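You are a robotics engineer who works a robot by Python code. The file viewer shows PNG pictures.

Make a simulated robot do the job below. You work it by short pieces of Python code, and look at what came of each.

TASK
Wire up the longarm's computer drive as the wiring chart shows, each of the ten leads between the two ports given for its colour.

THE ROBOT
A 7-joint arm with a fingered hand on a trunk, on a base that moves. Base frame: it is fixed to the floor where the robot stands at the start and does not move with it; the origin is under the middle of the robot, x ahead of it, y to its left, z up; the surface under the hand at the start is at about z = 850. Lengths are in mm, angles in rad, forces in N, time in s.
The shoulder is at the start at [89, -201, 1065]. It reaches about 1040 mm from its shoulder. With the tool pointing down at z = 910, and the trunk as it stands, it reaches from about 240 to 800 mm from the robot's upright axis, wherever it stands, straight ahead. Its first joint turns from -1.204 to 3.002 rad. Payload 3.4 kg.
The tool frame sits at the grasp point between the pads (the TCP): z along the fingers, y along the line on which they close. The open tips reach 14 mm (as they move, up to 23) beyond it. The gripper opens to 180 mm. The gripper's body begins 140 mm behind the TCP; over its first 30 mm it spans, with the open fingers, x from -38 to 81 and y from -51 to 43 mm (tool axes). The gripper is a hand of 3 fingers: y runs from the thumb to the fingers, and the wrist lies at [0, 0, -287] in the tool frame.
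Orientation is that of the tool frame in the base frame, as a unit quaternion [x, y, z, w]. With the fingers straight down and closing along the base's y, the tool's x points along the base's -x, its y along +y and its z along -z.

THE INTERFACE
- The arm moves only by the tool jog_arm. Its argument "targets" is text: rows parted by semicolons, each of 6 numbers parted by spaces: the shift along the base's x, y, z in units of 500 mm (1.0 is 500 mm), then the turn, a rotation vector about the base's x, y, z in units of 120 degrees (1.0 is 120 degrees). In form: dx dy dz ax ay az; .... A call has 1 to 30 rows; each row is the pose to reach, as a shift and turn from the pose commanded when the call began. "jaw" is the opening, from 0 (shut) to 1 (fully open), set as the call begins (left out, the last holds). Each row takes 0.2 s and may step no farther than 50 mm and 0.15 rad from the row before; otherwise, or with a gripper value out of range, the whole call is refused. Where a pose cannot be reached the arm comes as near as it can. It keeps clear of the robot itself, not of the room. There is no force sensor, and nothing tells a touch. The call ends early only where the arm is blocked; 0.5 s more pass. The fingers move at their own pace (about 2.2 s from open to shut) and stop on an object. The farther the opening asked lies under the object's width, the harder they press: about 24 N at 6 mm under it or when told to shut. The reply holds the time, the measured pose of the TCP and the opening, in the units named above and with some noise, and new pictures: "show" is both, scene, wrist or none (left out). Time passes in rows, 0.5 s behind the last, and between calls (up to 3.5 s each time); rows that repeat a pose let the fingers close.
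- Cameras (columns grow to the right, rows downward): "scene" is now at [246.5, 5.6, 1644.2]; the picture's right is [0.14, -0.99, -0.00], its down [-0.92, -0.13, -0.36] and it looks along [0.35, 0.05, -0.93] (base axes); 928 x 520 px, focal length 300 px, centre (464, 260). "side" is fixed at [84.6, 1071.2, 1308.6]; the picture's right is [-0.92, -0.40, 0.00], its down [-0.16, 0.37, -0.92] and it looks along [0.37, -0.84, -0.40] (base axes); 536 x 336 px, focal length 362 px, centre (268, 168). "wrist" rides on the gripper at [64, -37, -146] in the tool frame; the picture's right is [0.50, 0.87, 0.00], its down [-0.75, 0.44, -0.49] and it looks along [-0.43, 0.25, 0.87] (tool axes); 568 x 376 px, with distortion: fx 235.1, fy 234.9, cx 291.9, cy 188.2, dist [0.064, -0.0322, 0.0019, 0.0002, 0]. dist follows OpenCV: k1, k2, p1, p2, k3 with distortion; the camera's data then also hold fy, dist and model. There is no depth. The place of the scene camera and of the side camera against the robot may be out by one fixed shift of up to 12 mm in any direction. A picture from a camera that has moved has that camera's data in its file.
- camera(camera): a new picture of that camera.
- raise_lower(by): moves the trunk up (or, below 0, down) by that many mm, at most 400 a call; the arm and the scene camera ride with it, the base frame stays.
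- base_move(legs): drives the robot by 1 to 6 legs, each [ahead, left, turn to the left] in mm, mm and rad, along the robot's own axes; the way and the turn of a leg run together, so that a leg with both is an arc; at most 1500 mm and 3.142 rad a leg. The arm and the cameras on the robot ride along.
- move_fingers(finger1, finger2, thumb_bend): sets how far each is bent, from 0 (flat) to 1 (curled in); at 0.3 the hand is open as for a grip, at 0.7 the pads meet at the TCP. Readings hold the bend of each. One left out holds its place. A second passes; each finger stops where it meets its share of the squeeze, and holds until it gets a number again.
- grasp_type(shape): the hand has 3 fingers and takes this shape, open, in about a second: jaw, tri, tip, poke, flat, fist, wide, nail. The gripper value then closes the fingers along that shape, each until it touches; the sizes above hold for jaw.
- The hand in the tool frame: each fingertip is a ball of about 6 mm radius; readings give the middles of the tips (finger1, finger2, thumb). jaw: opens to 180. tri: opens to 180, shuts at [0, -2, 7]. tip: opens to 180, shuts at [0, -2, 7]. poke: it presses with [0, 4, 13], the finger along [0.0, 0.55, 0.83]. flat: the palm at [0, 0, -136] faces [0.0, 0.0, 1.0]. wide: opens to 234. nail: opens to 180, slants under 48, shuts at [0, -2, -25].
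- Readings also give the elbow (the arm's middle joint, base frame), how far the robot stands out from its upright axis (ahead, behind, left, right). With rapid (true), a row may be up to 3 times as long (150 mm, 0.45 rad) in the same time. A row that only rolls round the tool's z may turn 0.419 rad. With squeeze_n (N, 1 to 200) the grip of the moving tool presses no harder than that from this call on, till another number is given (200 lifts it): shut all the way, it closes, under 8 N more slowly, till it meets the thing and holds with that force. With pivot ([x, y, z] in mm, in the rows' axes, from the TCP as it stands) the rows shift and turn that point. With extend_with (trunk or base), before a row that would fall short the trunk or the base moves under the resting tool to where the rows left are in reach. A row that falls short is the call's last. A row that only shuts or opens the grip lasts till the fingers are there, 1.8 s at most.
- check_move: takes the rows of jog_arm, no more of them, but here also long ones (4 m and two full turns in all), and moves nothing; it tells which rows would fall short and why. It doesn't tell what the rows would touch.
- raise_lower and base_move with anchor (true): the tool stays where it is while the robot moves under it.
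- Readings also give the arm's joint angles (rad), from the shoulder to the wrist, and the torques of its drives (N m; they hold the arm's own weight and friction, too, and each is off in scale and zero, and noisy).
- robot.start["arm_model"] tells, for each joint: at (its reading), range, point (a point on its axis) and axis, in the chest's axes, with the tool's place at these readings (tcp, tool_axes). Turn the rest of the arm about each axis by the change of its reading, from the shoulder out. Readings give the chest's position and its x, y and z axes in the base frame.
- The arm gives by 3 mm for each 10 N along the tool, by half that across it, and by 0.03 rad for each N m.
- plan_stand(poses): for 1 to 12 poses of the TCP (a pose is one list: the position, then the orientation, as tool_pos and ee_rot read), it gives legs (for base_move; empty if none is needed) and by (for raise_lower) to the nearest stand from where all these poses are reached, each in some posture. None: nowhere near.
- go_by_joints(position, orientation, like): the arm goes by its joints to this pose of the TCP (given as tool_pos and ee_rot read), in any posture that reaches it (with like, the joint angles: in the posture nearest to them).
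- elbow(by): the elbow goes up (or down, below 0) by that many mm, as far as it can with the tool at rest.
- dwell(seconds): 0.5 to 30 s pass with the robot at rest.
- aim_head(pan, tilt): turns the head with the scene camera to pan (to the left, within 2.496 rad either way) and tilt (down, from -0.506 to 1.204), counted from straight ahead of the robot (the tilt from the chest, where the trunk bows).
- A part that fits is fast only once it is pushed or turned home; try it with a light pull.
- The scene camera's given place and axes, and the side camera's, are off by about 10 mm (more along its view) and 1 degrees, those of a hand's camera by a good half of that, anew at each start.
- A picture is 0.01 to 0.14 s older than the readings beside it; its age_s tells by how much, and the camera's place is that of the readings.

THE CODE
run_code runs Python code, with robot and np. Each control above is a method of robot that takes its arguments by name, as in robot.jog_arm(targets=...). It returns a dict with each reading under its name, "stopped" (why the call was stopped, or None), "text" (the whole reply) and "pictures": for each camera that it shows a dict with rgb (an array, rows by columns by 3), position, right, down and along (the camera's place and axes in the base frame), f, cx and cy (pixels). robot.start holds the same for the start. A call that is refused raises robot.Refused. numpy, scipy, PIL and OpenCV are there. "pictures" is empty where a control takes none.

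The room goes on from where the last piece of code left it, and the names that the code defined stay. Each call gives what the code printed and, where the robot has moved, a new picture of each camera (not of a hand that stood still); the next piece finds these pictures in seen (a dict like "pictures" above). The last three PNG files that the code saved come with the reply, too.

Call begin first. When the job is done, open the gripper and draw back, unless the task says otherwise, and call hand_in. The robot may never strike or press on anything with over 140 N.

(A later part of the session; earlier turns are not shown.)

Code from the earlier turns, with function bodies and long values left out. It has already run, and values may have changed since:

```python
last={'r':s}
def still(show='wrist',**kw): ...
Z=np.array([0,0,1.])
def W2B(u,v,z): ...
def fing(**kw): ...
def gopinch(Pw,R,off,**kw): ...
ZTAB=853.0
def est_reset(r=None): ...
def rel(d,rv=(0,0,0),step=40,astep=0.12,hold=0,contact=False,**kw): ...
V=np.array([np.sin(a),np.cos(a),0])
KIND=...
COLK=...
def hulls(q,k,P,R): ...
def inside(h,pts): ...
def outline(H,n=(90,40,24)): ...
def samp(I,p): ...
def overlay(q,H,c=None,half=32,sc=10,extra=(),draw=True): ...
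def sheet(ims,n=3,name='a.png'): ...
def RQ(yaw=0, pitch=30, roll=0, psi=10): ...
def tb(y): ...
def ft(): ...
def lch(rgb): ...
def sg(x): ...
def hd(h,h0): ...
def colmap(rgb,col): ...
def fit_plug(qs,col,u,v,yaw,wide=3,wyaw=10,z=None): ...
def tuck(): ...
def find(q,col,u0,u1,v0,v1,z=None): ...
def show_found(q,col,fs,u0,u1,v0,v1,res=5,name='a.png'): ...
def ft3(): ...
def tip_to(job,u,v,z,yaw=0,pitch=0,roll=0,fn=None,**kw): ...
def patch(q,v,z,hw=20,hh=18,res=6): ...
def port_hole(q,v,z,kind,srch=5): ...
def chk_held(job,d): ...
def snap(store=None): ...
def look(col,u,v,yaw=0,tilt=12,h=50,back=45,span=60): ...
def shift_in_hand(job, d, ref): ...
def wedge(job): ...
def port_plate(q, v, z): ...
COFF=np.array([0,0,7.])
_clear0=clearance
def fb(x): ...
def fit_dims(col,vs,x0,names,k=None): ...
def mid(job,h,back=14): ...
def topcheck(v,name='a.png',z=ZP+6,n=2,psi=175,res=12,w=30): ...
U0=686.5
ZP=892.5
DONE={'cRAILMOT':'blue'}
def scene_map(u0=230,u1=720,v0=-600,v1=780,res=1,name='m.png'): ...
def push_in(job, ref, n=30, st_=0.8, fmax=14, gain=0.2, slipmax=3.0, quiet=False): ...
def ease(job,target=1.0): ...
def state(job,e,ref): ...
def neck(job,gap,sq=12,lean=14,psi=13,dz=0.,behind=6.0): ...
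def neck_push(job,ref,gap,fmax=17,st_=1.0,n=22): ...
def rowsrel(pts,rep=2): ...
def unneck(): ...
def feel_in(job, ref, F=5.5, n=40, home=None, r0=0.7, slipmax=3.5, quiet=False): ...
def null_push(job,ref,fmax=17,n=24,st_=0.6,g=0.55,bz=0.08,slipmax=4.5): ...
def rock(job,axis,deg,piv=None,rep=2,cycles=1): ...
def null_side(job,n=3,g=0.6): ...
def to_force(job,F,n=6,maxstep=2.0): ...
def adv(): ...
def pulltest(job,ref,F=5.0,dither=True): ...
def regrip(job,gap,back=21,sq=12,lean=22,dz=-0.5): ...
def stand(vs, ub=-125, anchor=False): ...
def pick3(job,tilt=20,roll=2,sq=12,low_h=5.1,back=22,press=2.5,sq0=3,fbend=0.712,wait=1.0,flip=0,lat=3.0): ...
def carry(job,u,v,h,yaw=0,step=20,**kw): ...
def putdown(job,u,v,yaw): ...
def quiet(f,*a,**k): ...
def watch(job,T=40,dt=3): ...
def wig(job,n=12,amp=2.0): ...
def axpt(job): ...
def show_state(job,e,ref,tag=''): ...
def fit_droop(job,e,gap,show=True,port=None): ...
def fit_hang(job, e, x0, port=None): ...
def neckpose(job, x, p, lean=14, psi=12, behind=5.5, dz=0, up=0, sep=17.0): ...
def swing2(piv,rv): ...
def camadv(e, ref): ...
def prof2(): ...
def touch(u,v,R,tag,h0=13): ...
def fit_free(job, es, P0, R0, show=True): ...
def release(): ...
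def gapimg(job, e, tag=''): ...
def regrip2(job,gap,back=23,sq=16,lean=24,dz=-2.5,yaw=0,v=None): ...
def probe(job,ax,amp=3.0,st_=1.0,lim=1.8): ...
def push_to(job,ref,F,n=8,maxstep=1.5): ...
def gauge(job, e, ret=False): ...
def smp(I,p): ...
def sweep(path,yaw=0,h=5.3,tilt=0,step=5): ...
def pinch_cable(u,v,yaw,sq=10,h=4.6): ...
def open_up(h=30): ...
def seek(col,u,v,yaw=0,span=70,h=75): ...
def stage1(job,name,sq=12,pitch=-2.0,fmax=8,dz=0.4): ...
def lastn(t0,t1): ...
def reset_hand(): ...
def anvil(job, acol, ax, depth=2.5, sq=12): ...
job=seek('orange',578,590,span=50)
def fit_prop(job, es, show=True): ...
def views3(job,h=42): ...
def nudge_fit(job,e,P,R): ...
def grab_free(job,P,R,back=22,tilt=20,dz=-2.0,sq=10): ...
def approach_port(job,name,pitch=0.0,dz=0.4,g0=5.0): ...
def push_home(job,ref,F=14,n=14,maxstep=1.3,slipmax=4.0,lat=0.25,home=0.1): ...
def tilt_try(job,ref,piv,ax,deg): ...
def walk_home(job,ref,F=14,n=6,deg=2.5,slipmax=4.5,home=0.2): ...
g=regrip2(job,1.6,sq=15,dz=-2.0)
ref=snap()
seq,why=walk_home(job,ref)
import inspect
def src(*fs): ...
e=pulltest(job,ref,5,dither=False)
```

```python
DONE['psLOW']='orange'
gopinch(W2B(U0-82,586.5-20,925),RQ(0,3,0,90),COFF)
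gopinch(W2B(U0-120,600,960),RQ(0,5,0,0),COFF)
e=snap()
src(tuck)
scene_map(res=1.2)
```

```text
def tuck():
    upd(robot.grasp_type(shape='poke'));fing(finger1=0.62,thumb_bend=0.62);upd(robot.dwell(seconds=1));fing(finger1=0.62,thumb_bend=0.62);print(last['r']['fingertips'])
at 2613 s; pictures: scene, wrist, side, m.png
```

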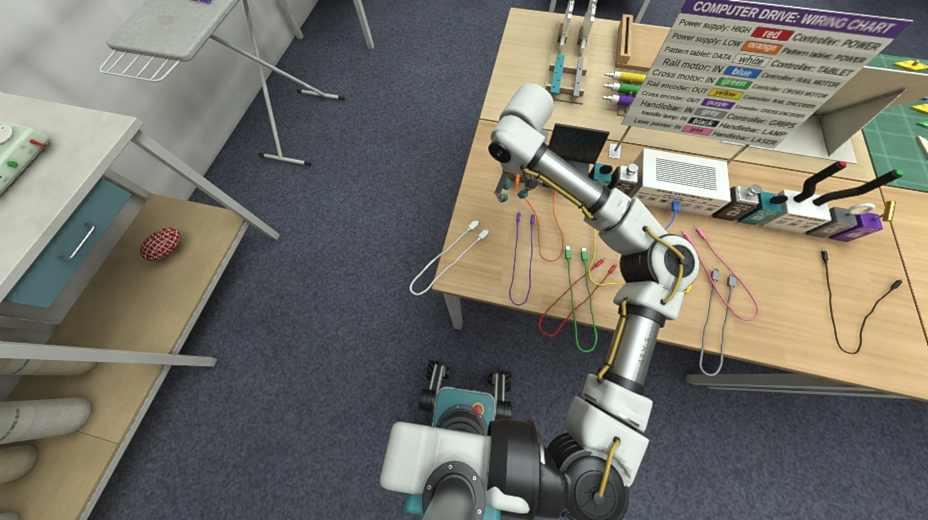

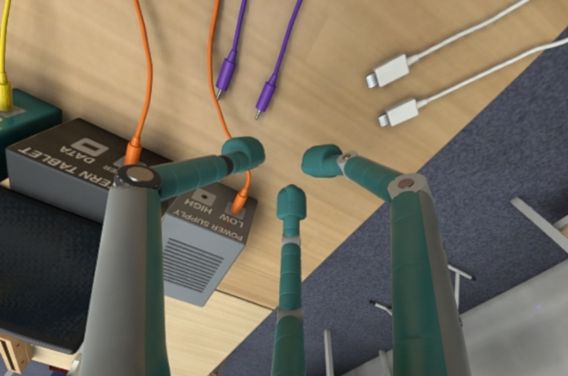

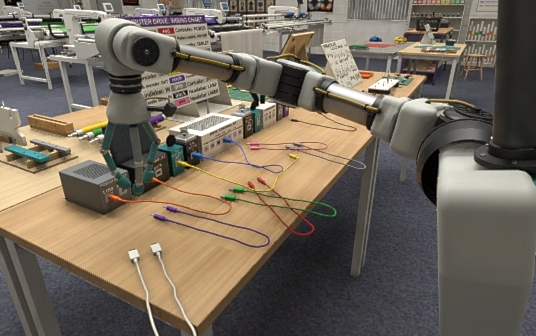

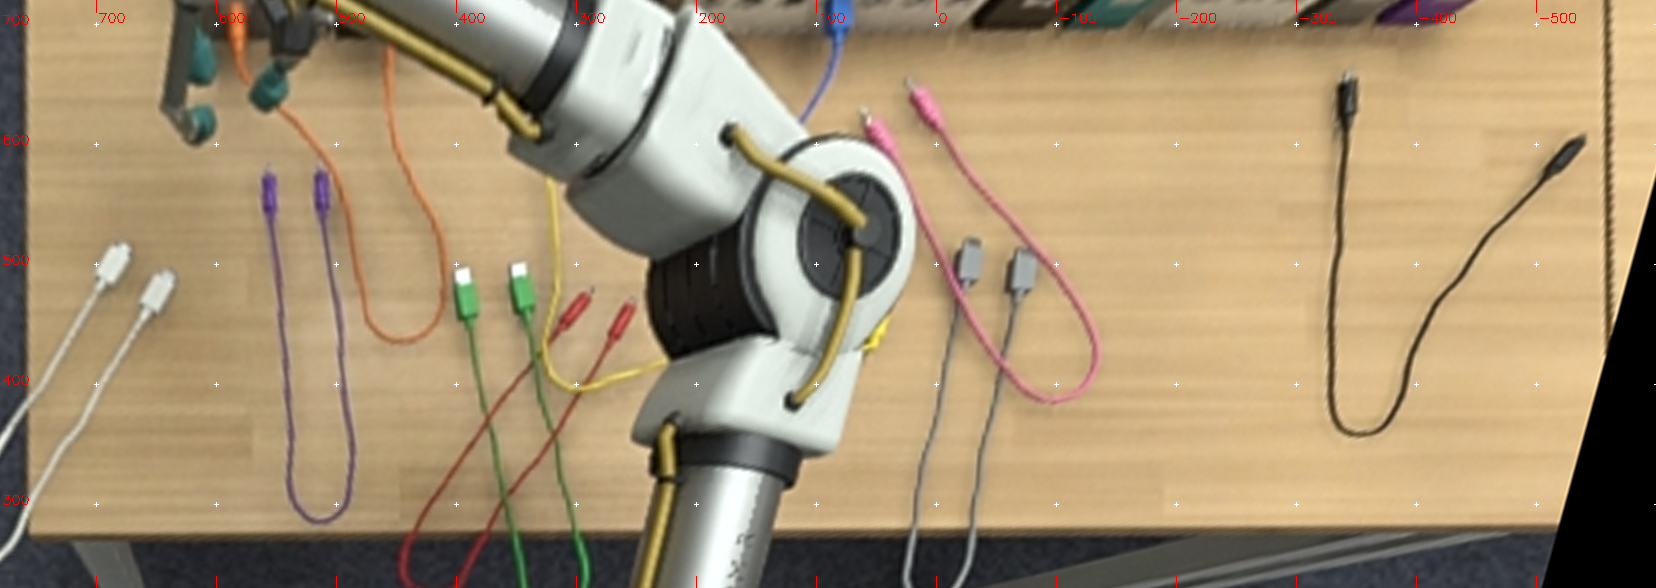

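```python
import linecache
ks=[k for k in linecache.cache if k.startswith('code')]
print(len(ks))
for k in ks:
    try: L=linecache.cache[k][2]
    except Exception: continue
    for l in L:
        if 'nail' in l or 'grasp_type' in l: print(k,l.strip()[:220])
print(last['r']['text'])
```

```text
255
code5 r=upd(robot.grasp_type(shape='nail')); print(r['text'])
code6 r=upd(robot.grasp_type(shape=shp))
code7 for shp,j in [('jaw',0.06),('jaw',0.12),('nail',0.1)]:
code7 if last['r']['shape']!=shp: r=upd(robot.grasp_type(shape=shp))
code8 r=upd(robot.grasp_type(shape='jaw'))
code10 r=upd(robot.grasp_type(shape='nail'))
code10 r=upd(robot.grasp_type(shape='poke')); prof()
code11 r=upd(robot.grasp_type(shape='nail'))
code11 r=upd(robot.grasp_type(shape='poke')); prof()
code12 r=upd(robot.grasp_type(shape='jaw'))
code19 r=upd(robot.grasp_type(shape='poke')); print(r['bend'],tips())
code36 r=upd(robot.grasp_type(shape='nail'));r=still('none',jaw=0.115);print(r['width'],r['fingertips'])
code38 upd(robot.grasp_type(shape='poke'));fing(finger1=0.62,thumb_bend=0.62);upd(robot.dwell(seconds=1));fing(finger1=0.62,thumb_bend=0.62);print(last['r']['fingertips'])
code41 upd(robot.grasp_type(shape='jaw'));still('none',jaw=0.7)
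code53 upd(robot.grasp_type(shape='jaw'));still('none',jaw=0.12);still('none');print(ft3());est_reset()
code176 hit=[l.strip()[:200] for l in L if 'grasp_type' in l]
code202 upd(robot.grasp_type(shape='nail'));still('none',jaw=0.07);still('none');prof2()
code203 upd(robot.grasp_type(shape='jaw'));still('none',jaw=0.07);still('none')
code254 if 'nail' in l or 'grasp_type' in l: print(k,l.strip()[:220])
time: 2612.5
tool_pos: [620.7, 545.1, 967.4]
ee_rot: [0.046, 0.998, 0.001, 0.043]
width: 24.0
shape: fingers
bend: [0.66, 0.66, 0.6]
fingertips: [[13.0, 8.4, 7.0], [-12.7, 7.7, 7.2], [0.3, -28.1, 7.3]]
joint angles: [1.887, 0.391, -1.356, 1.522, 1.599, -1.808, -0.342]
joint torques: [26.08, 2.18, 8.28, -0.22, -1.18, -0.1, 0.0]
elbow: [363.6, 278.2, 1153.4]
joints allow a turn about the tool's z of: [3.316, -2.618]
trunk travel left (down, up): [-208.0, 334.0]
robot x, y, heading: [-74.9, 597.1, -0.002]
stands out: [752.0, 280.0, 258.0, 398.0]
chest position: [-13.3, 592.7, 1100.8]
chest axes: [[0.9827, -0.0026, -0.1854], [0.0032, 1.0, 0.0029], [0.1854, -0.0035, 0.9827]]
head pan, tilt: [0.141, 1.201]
at 2613 s; pictures: none, as the robot has not moved
```

```python
def body(k):
    L=linecache.cache[k][2];out=[];skip=False
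    for l in L:
        if l.startswith('def '): skip=True;out.append(l);continue
        if skip and (l.startswith(' ') or not l.strip()): continue
        skip=False;out.append(l)
    return ''.join(out)
for i in range(234,247):
    k='code%d'%i
    if k in linecache.cache: print('=====',k);print(body(k)[:1300])
```

```text
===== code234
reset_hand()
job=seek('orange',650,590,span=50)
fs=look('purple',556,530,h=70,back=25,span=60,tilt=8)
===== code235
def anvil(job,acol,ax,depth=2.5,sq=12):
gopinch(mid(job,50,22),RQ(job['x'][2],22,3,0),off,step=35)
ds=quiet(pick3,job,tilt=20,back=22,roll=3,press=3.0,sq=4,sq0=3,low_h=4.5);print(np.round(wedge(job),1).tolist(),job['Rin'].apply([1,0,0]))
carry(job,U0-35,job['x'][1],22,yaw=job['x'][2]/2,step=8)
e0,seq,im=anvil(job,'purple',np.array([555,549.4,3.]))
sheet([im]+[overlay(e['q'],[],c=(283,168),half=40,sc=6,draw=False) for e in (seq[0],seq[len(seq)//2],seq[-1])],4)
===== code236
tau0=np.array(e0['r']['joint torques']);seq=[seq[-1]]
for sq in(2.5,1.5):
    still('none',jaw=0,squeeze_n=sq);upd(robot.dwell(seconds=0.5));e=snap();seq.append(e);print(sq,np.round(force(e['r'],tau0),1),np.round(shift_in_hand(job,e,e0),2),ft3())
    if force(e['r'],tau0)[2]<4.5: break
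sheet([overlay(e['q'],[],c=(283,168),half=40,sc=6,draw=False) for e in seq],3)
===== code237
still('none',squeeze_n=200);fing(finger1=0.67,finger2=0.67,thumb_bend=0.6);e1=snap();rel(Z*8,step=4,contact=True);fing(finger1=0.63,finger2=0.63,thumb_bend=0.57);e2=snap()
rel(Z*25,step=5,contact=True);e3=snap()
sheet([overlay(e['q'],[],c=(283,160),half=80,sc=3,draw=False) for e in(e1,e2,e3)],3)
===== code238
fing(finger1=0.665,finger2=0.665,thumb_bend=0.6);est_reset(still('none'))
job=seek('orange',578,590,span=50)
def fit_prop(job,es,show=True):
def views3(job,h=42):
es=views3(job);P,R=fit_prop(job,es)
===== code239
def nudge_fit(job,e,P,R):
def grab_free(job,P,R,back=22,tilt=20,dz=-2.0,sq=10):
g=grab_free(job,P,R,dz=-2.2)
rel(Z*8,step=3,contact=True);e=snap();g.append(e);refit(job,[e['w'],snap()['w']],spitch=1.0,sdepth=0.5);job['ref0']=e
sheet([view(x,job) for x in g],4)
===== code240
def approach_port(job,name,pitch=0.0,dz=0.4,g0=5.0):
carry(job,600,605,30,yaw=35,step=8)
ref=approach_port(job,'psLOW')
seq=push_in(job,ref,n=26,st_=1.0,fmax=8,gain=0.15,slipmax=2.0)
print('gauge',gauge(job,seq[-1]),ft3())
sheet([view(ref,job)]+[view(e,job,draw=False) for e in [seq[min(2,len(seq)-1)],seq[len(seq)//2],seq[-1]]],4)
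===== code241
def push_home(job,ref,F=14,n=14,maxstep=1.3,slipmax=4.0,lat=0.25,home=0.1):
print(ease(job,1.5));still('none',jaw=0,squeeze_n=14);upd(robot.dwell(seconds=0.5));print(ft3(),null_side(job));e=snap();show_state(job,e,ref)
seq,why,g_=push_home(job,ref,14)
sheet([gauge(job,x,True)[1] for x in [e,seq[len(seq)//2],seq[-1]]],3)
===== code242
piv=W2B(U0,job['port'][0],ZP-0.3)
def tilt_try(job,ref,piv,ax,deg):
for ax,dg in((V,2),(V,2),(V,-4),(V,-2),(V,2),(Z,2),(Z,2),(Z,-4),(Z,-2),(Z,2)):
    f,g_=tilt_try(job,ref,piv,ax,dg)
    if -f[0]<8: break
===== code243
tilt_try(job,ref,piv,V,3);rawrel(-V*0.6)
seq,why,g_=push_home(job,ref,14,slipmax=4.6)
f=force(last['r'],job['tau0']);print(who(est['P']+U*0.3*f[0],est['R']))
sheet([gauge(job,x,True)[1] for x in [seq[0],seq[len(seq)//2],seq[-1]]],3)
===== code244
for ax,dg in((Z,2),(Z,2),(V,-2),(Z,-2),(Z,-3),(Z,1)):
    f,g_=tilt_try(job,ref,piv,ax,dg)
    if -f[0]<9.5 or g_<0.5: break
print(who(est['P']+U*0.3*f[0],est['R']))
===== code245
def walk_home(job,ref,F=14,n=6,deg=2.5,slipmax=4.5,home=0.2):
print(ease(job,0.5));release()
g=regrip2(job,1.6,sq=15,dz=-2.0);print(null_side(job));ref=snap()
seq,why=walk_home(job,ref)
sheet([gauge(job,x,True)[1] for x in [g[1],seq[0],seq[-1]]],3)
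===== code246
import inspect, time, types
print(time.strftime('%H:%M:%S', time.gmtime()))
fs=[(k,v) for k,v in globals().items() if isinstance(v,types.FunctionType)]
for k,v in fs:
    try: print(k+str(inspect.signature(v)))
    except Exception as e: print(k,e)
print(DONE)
at 2613 s; pictures: none, as the robot has not moved
```

```python
for k in ks:
    L=linecache.cache[k][2]
    for i,l in enumerate(L):
        if l.startswith('def gauge'):
            j=i+1
            while j<len(L) and L[j].startswith(' '): j+=1
            print(k);print(''.join(L[i:j]))
        elif 'gauge' in l and ('exec' in l or 'replace' in l): print(k,l[:400])
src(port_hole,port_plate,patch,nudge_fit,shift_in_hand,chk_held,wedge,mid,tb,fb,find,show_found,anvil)
```

```text
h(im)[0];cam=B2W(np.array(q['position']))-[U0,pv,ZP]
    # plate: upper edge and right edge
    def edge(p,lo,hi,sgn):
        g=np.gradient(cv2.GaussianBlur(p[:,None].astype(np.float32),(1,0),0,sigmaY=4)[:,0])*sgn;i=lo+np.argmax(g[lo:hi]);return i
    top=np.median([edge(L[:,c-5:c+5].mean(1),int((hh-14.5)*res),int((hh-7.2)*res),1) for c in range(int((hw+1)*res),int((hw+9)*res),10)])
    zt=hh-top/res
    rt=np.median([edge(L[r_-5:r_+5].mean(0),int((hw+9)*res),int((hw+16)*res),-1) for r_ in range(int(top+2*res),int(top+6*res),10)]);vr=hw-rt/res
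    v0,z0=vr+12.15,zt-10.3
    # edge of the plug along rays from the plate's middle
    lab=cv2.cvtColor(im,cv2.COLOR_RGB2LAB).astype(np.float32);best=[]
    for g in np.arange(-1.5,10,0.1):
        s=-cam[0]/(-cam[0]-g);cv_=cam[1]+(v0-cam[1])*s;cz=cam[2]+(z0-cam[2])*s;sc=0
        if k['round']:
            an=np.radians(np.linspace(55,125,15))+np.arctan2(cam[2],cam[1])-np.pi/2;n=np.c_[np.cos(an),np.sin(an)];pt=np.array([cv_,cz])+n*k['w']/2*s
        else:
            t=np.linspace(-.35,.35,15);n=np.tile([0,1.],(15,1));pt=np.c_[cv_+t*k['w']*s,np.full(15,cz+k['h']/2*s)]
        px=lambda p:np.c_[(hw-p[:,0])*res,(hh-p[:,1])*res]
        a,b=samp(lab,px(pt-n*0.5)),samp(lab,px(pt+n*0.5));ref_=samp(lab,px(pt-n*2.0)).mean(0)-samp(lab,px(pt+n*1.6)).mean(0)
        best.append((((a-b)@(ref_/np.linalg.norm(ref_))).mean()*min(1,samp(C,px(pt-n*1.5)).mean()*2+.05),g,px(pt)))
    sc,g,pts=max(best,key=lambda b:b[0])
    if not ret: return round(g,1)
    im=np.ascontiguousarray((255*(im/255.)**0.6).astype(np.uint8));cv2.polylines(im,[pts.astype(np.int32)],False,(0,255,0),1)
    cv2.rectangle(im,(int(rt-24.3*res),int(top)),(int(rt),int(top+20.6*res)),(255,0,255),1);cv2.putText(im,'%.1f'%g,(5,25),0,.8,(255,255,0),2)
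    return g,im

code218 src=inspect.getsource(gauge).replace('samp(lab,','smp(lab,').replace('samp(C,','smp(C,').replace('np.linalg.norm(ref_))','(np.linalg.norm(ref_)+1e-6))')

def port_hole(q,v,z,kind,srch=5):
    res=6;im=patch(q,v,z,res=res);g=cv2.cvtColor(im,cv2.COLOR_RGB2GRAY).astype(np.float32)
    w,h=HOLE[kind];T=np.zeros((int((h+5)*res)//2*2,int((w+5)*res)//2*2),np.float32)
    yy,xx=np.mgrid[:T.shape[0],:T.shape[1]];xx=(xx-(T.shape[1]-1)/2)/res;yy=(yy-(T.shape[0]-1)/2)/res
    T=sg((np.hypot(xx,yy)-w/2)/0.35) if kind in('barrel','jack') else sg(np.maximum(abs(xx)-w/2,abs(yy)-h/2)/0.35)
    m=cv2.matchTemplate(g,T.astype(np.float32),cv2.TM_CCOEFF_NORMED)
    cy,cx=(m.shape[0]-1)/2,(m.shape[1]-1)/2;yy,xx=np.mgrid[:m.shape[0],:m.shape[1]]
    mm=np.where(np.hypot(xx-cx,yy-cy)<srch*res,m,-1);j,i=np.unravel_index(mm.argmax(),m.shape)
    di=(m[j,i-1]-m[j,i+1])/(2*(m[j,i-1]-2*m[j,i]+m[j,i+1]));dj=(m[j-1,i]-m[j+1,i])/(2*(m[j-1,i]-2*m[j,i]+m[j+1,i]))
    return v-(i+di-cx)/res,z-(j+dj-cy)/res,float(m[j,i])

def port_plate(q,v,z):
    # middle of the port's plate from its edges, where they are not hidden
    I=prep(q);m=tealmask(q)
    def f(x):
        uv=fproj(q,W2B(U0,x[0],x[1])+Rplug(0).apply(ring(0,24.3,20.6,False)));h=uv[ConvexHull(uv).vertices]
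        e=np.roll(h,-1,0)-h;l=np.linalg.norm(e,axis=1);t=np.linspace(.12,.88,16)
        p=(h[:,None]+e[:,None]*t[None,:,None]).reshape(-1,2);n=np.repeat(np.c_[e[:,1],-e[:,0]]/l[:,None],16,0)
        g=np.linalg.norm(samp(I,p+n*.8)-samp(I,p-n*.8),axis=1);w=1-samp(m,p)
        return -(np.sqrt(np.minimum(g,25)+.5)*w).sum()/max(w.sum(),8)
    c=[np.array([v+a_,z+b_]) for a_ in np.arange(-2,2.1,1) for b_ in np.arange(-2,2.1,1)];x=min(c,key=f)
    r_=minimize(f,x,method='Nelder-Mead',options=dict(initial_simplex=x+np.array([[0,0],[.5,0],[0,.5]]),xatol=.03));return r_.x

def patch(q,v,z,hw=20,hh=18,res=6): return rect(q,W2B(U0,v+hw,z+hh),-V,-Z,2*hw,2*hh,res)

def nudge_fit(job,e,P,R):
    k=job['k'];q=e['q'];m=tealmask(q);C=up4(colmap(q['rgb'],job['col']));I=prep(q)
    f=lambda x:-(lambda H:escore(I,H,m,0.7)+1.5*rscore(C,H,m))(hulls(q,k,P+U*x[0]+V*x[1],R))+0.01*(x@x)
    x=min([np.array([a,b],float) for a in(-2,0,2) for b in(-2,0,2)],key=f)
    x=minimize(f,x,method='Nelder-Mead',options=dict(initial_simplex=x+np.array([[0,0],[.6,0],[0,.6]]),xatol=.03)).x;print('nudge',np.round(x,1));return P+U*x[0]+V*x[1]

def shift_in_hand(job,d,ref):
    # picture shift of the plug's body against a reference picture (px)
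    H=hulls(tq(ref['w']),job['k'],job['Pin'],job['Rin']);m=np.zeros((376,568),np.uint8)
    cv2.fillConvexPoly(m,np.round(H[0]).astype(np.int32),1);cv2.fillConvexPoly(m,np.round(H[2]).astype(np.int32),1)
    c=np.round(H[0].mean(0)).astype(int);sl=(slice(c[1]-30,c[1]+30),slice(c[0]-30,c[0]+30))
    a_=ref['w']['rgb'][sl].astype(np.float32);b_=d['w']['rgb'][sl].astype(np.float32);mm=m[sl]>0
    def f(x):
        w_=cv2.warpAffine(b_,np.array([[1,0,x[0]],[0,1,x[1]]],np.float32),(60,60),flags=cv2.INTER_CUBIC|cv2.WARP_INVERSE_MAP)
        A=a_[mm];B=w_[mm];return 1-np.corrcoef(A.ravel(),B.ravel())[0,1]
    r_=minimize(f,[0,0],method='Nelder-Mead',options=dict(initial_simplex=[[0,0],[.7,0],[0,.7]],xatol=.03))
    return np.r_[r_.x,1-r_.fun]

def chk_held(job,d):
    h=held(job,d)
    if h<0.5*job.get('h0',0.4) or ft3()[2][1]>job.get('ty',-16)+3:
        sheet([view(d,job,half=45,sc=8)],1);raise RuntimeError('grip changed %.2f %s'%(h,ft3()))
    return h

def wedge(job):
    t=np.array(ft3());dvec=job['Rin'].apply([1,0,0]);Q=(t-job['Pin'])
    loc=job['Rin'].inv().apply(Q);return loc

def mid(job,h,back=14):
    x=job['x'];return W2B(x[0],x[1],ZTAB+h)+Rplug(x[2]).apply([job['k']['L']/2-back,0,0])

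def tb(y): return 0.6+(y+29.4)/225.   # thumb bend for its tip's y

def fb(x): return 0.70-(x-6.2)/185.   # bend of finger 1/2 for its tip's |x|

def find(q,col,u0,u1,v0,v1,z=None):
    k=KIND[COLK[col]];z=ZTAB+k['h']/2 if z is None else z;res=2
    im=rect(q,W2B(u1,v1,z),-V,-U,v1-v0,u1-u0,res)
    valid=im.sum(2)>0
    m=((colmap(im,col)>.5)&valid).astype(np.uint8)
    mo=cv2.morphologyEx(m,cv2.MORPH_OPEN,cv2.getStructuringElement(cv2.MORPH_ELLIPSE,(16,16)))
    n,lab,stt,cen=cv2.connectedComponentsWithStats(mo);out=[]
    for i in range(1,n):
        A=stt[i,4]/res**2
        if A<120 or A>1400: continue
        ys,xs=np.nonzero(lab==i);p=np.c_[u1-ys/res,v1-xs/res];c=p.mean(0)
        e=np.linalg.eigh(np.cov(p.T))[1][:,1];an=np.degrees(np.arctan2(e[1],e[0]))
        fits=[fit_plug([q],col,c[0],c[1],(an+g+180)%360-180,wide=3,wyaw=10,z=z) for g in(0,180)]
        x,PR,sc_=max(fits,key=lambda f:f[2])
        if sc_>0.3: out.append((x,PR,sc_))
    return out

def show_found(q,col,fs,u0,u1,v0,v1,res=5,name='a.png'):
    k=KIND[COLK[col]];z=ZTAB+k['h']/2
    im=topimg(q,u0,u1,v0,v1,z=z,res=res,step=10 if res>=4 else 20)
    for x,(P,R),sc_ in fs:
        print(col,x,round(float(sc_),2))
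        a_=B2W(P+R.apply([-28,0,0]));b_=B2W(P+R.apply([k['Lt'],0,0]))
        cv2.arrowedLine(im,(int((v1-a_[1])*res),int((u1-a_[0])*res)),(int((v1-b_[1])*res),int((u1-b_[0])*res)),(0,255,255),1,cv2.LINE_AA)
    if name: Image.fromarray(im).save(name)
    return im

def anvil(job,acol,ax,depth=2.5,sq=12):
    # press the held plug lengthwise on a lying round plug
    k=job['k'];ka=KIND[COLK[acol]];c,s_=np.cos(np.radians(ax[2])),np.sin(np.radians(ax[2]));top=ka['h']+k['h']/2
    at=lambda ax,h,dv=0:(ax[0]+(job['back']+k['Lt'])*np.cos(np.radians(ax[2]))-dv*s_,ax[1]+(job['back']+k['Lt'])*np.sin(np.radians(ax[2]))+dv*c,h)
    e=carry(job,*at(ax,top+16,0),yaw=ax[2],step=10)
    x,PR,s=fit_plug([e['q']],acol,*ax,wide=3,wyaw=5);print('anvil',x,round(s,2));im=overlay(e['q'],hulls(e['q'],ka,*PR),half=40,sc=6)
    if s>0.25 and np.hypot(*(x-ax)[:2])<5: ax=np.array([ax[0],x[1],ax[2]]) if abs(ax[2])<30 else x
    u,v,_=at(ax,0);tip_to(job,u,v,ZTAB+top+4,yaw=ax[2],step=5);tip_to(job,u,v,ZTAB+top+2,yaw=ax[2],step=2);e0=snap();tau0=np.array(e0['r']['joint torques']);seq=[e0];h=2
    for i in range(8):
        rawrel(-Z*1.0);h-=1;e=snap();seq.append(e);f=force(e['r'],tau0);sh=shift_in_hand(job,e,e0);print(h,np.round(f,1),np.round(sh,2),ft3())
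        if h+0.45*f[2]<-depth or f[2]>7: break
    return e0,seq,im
at 2613 s; pictures: none, as the robot has not moved
```

```python
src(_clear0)
gopinch(W2B(470,480,1000),RQ(0,10,0,0),COFF,step=35)
stand(-150)
scene_map(res=1.2)
fs=look('pink',615,38,yaw=20,h=70,back=40,span=70,tilt=14)
```

```text
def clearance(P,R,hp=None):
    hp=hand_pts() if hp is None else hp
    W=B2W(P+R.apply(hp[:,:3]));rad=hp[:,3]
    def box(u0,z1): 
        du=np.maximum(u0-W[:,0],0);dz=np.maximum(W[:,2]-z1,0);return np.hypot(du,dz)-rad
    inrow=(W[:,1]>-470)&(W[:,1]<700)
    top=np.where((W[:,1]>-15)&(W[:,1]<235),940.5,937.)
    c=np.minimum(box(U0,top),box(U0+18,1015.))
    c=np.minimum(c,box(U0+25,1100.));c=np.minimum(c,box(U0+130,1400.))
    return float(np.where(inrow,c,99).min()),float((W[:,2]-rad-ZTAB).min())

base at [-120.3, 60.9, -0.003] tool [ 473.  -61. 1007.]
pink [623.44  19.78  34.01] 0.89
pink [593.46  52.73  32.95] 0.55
at 2621 s; pictures: scene, wrist, side, m.png, a.png
```

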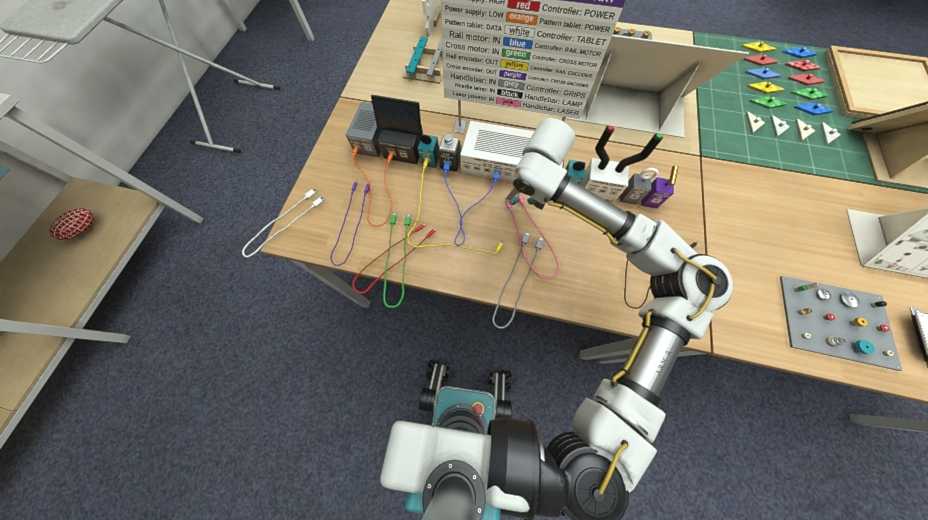

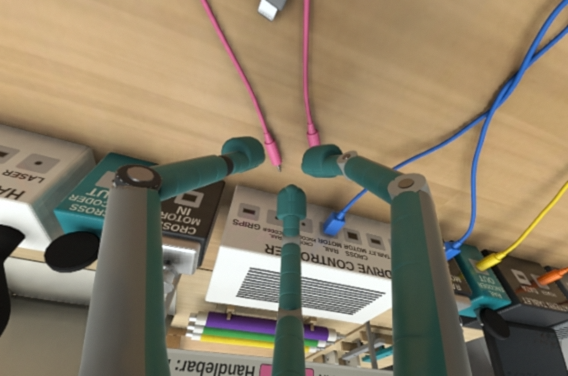

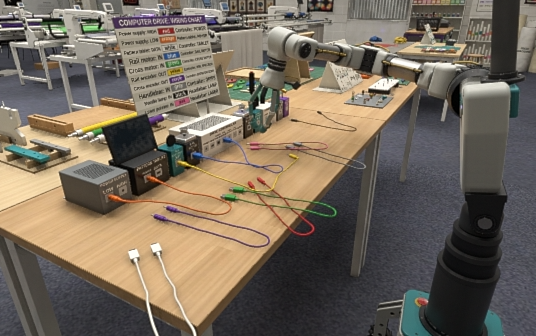

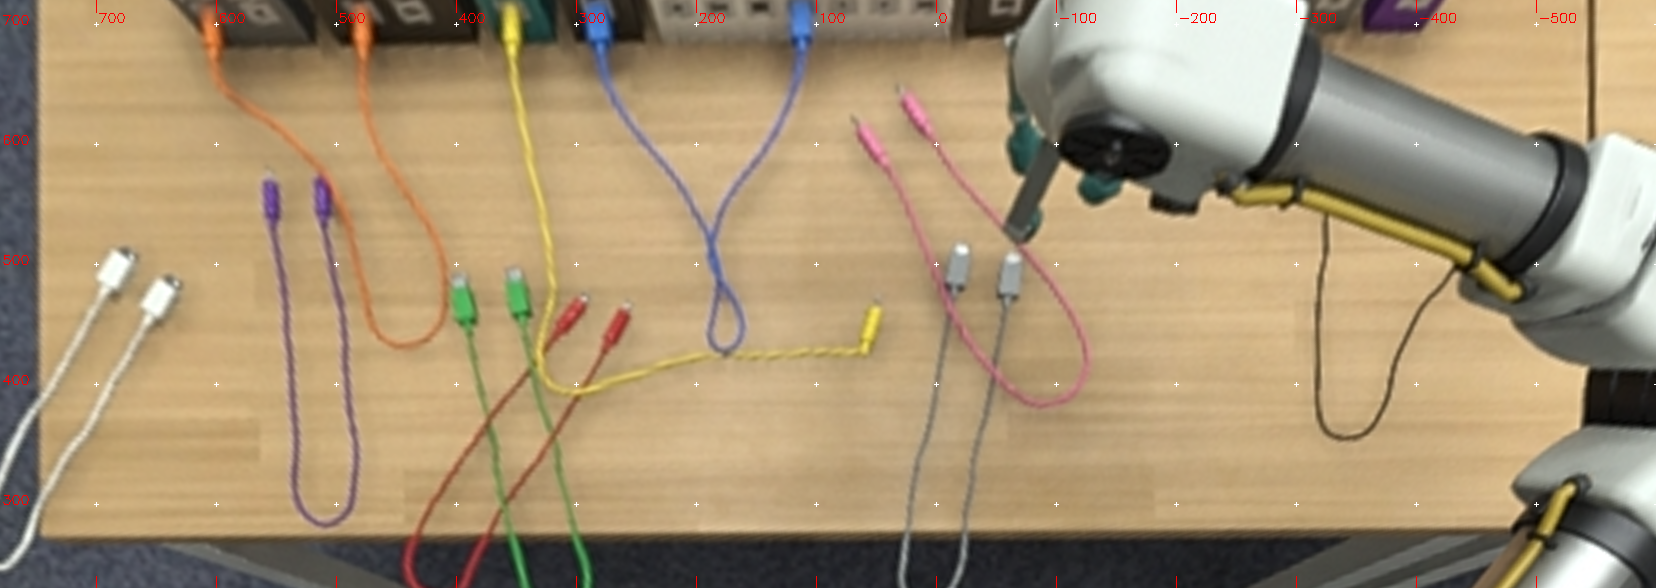

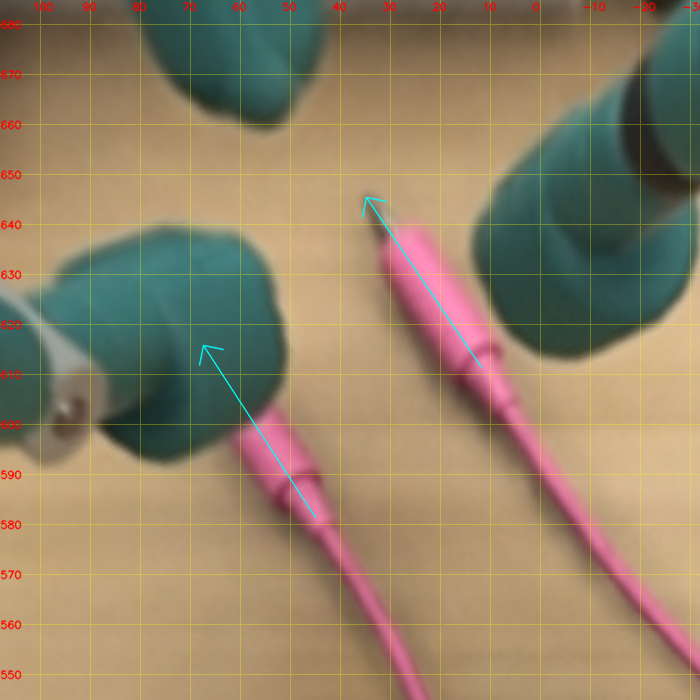

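```python
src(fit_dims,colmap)
jobg=dict(col='grey',k=KIND['usb'],x=np.array([488,-60,-11.]))
es=views3(jobg,h=45)
x,PR,s=fit_plug([e['q'] for e in es],'grey',*jobg['x'],wide=6,wyaw=10);print(x,s)
sheet([overlay(e['q'],hulls(e['q'],KIND['usb'],*PR),half=40,sc=6) for e in es],3)
```

```text
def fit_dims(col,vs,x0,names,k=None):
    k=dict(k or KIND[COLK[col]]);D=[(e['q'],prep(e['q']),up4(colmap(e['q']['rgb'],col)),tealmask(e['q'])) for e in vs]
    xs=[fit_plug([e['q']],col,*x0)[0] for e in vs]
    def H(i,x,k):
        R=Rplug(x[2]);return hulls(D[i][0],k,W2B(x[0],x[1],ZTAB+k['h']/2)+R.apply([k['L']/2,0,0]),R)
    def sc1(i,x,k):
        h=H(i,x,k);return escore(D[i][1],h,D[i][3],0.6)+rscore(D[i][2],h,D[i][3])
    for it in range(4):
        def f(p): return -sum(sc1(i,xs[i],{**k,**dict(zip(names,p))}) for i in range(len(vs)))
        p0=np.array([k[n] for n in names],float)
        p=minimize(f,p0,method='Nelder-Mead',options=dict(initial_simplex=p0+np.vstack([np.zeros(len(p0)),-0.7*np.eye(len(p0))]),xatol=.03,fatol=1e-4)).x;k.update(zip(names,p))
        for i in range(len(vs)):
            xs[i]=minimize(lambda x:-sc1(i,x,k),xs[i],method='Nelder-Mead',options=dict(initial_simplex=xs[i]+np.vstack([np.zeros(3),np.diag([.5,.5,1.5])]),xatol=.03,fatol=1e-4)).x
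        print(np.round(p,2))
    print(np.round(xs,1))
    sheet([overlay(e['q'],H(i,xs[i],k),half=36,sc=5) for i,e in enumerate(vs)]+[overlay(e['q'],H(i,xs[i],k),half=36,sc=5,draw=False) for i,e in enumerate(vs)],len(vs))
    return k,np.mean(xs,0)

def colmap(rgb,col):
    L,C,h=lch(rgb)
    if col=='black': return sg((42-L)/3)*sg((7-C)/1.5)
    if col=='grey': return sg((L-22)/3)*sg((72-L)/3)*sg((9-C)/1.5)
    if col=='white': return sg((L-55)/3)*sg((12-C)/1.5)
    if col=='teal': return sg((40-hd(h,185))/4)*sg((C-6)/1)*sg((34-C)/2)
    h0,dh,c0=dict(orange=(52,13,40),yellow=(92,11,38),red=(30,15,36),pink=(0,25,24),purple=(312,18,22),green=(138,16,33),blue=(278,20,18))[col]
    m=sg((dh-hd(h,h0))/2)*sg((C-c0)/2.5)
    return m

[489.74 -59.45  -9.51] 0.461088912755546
at 2632 s; pictures: scene, wrist, side, a.png
```

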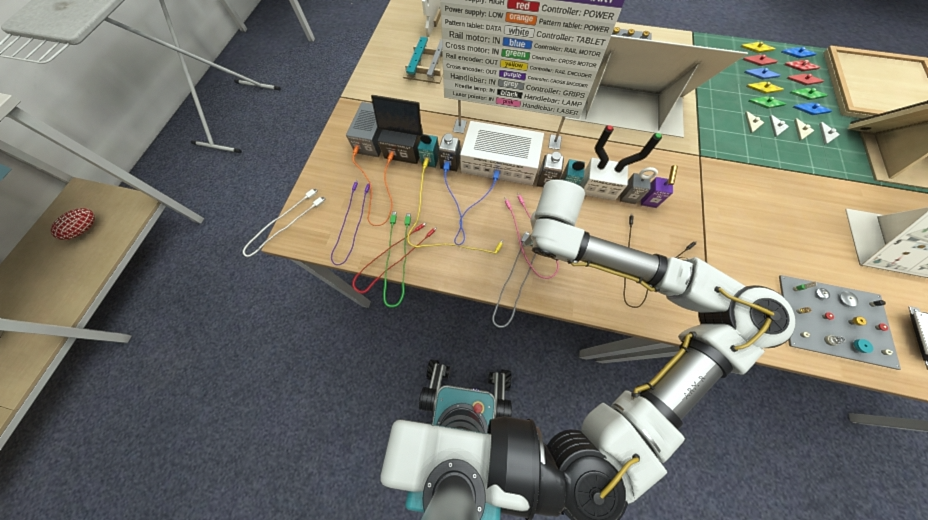

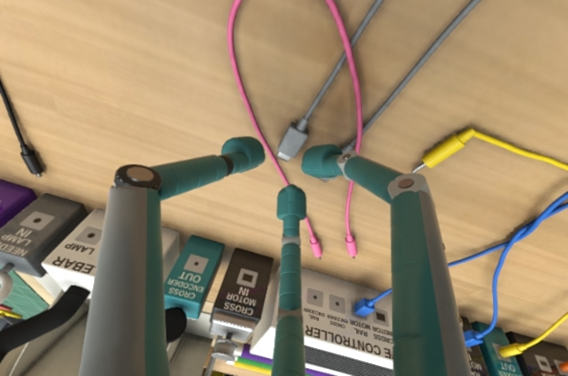

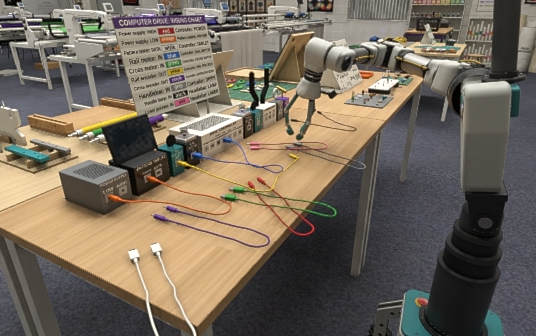

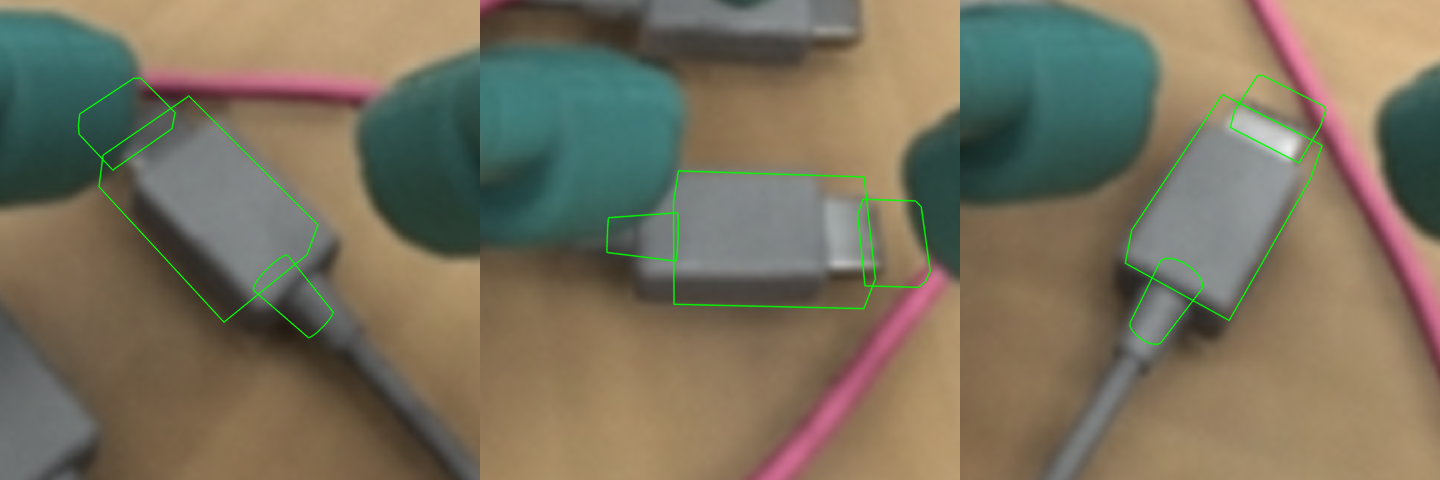

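```python
_MET=[False]
def colmap(rgb,col):
    L,C,h=lch(rgb)
    if col!='teal': _MET[0]=col in('grey','white')
    if col=='black': return sg((42-L)/3)*sg((7-C)/1.5)
    if col=='grey': return sg((L-15)/3)*sg((7-C)/1.2)
    if col=='white': return sg((L-40)/3)*sg((10-C)/1.5)
    if col=='teal': return sg((40-hd(h,185))/4)*sg((C-6)/1)*sg((34-C)/2)
    h0,dh,c0=dict(orange=(52,13,40),yellow=(92,11,38),red=(30,15,36),pink=(0,25,24),purple=(312,18,22),green=(138,16,33),blue=(278,20,18))[col]
    return sg((dh-hd(h,h0))/2)*sg((C-c0)/2.5)
def rscore(Cm,H,mask):
    p,n,w=outline(H);c=H[0].mean(0);nb=90
    sel=np.r_[np.ones(90),np.full(40,1.0*_MET[0]),np.ones(24)]
    pin=p-n*1.2;pout=p+n*1.5;pc=(p[:nb]+c)/2
    vi=w*sel*(1-samp(mask,pin));vo=w*sel*(1-samp(mask,pout));vc=w[:nb]*(1-samp(mask,pc))
    if _MET[0]: vo[:nb]*=np.clip(-inside(H[1],pout[:nb]),0,1)
    return ((samp(Cm,pin)-0.4)*vi).sum()/w.sum()+((samp(Cm,pc)-0.4)*vc).sum()/w.sum()-(samp(Cm,pout)*vo).sum()/w.sum()
KIND['usb'].update(L=27,w=16,h=8,Lt=9,ch=0.1)
k,x=fit_dims('grey',es,[484,-58.5,-10],['L','w','h','Lt','wt','ht']);print(k)
```

```text
[26.72 16.43  8.76  7.78 10.83  1.76]
[26.65 16.6   8.83  7.95 11.18  1.61]
[26.65 16.6   8.83  7.95 11.18  1.61]
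[26.65 16.6   8.83  7.95 11.18  1.61]
[[485.1 -60.1  -9.6]
 [484.  -58.   -6.4]
 [485.3 -58.4  -8.3]]
{'round': False, 'L': np.float64(26.65191070403165), 'w': np.float64(16.603387295127582), 'h': np.float64(8.82946113362642), 'Lt': np.float64(7.95247404743732), 'wt': np.float64(11.179302110653374), 'ht': np.float64(1.6090307502516619), 'ch': 0.1}
at 2632 s; pictures: a.png
```

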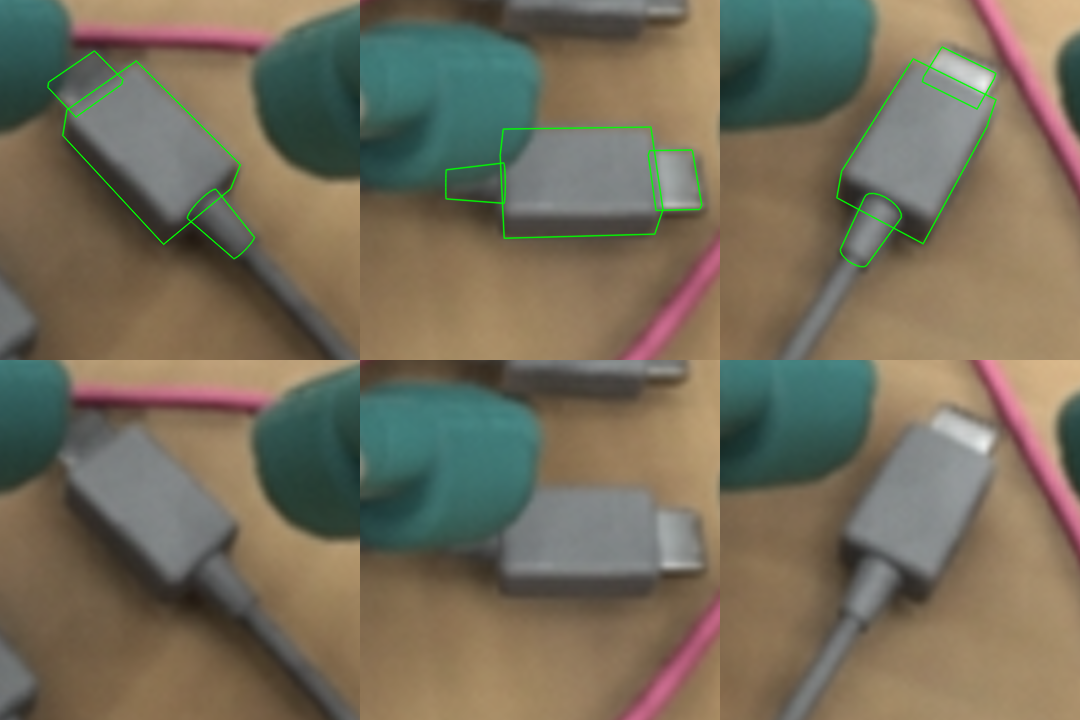

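```python
KIND['usb'].update(L=26.7,w=16.4,h=8.7,Lt=8.5,wt=11.2,ht=3.5,ch=0.1)
def prop_on(job,colb,xb,gap=7.5,cross=0,back0=35,refind=True):
    # lay the held round plug with its strain relief on a lying plug (cross: 0 lengthwise in front of it, +-90 across it)
    k=job['k'];kb=KIND[COLK[colb]];xb=np.array(xb,float)
    def tp(xb,extra=0):
        y=xb[2]+cross;d=np.array([np.cos(np.radians(y)),np.sin(np.radians(y))]);half=kb['L']/2 if cross==0 else kb['w']/2
        pit=-np.degrees(np.arcsin((kb['h']+2.7-k['ht']/2)/(k['L']+k['Lt']+gap+(kb['w']/2 if kb['round'] else 0))))
        p=xb[:2]+d*(half+gap+(k['L']+k['Lt'])*np.cos(np.radians(pit))+extra);return p,y,pit
    p,y,pit=tp(xb,-back0);carry(job,*p,32,yaw=y,step=12)
    p,y,pit=tp(xb);e=carry(job,*p,14,yaw=y,pitch=pit,step=7)
    if refind:
        x,PR,s=fit_plug([e['q']],colb,*xb,wide=3,wyaw=5);print('rest',np.round(x,1),round(s,2))
        if s>0.2 and np.hypot(*(x-xb)[:2])<5: xb=np.r_[(x[:2]*2+xb[:2])/3,xb[2]]
    p,y,pit=tp(xb);tip_to(job,*p,ZTAB+k['ht']/2+5,yaw=y,pitch=pit,step=4);tip_to(job,*p,ZTAB+k['ht']/2+0.3,yaw=y,pitch=pit,step=2,contact=True,tmargin=-3);e1=snap()
    still('none',squeeze_n=200);fing(finger1=0.69,finger2=0.69,thumb_bend=tb(ft3()[2][1]-5));e2=snap()
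    rel(Z*25,step=6,contact=True);fing(finger1=0.665,finger2=0.665,thumb_bend=0.6);est_reset(still('none'))
    d=np.array([np.cos(np.radians(y)),np.sin(np.radians(y))]);job['x']=np.r_[p-d*(k['Lt']+k['L']/2),y];e3=snap()
    return [e,e1,e2,e3]
def zs(es,c=(283,168),half=45,sc=4,n=4,name='a.png'): sheet([overlay(e['q'],[],c=c,half=half,sc=sc,draw=False) for e in es],n,name)
job=dict(col='pink',k=KIND['jack'],x=np.array([623.4,19.8,34.]))
gopinch(mid(job,50,22),RQ(job['x'][2],22,3,0),COFF,step=35)
ds=quiet(pick3,job,tilt=20,back=22,roll=3,press=3.0,sq=8,sq0=3,low_h=4.5);print(np.round(wedge(job),1).tolist(),job['Rin'].apply([1,0,0]))
carry(job,615,10,30,yaw=25,step=8)
es=prop_on(job,'grey',[484.8,-58.8,-8.5]);zs(es)
```

```text
[[-24.2, 9.1, -0.6], [-16.6, 9.8, 0.9], [-20.8, -10.9, -0.7]] [-0.93  0.01  0.36]
at [615.  10. 883.] held 0.52 [0.04 0.03 0.99]
Traceback (most recent call last):
  File "code262", line 24, in <module>
    es=prop_on(job,'grey',[484.8,-58.8,-8.5]);zs(es)
  File "code262", line 9, in prop_on
    p,y,pit=tp(xb,-back0);carry(job,*p,32,yaw=y,step=12)
                          ~~~~~^^^^^^^^^^^^^^^^^^^^^^^^^
  File "code174", line 23, in carry
    tip_to(job,u,v,ZTAB+h,yaw=yaw,step=step,**kw);e=snap();print('at',np.round(tipw(job)),'held %.2f'%chk_held(job,e),shift_in_hand(job,e,job['ref0']));return e
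                                                                                                      ~~~~~~~~^^^^^^^
  File "code57", line 5, in chk_held
    sheet([view(d,job,half=45,sc=8)],1);raise RuntimeError('grip changed %.2f %s'%(h,ft3()))
                                        ^^^^^^^^^^^^^^^^^^^^^^^^^^^^^^^^^^^^^^^^^^^^^^^^^^^^
RuntimeError: grip changed -0.05 [[3.8, 1.8, 8.0], [-4.3, 1.8, 8.0], [0.6, -4.8, 7.0]]
at 2654 s; pictures: scene, wrist, side, a.png
```

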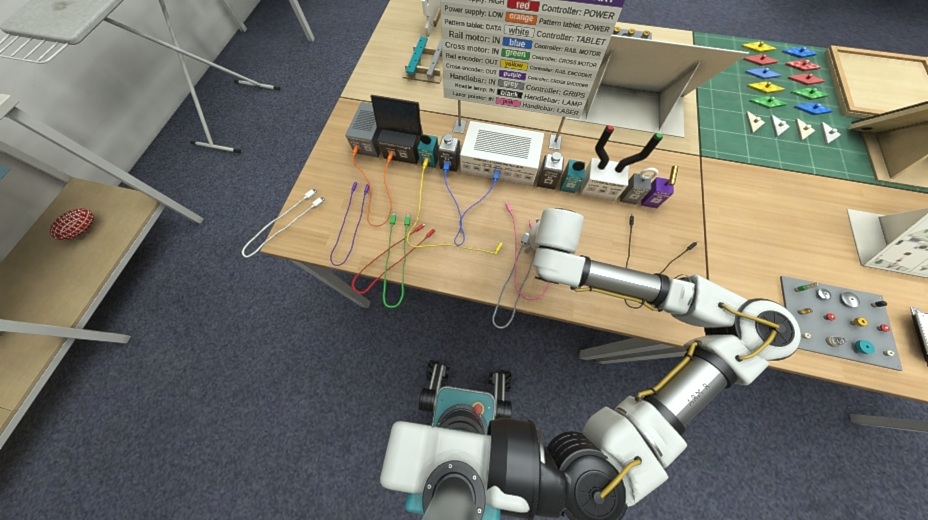

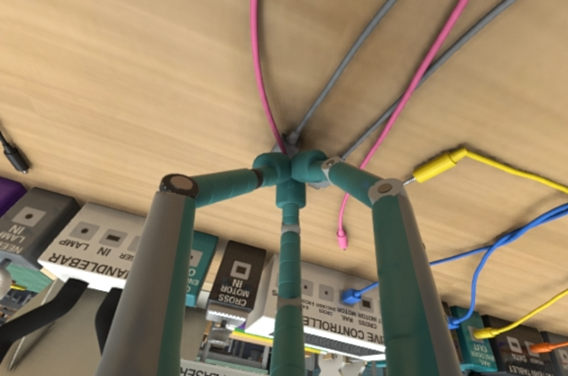

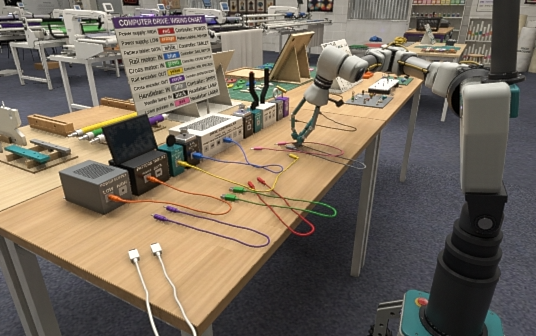

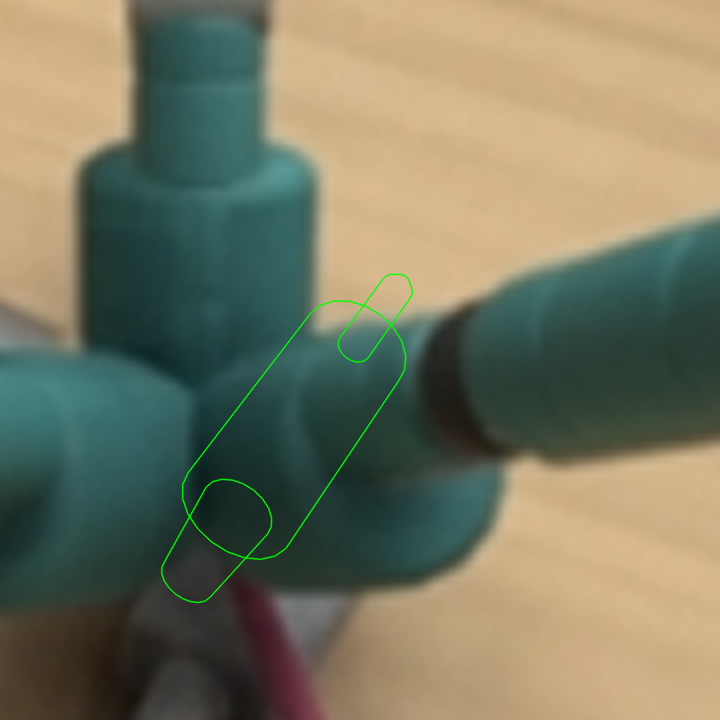

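```python
still('none',squeeze_n=200);rel(Z*25);fing(finger1=0.665,finger2=0.665,thumb_bend=0.6);est_reset(still('none'))
fs=look('pink',510,-50,yaw=0,h=60,back=10,span=70,tilt=10)
```

```text
at 2658 s; pictures: scene, wrist, side, a.png
```

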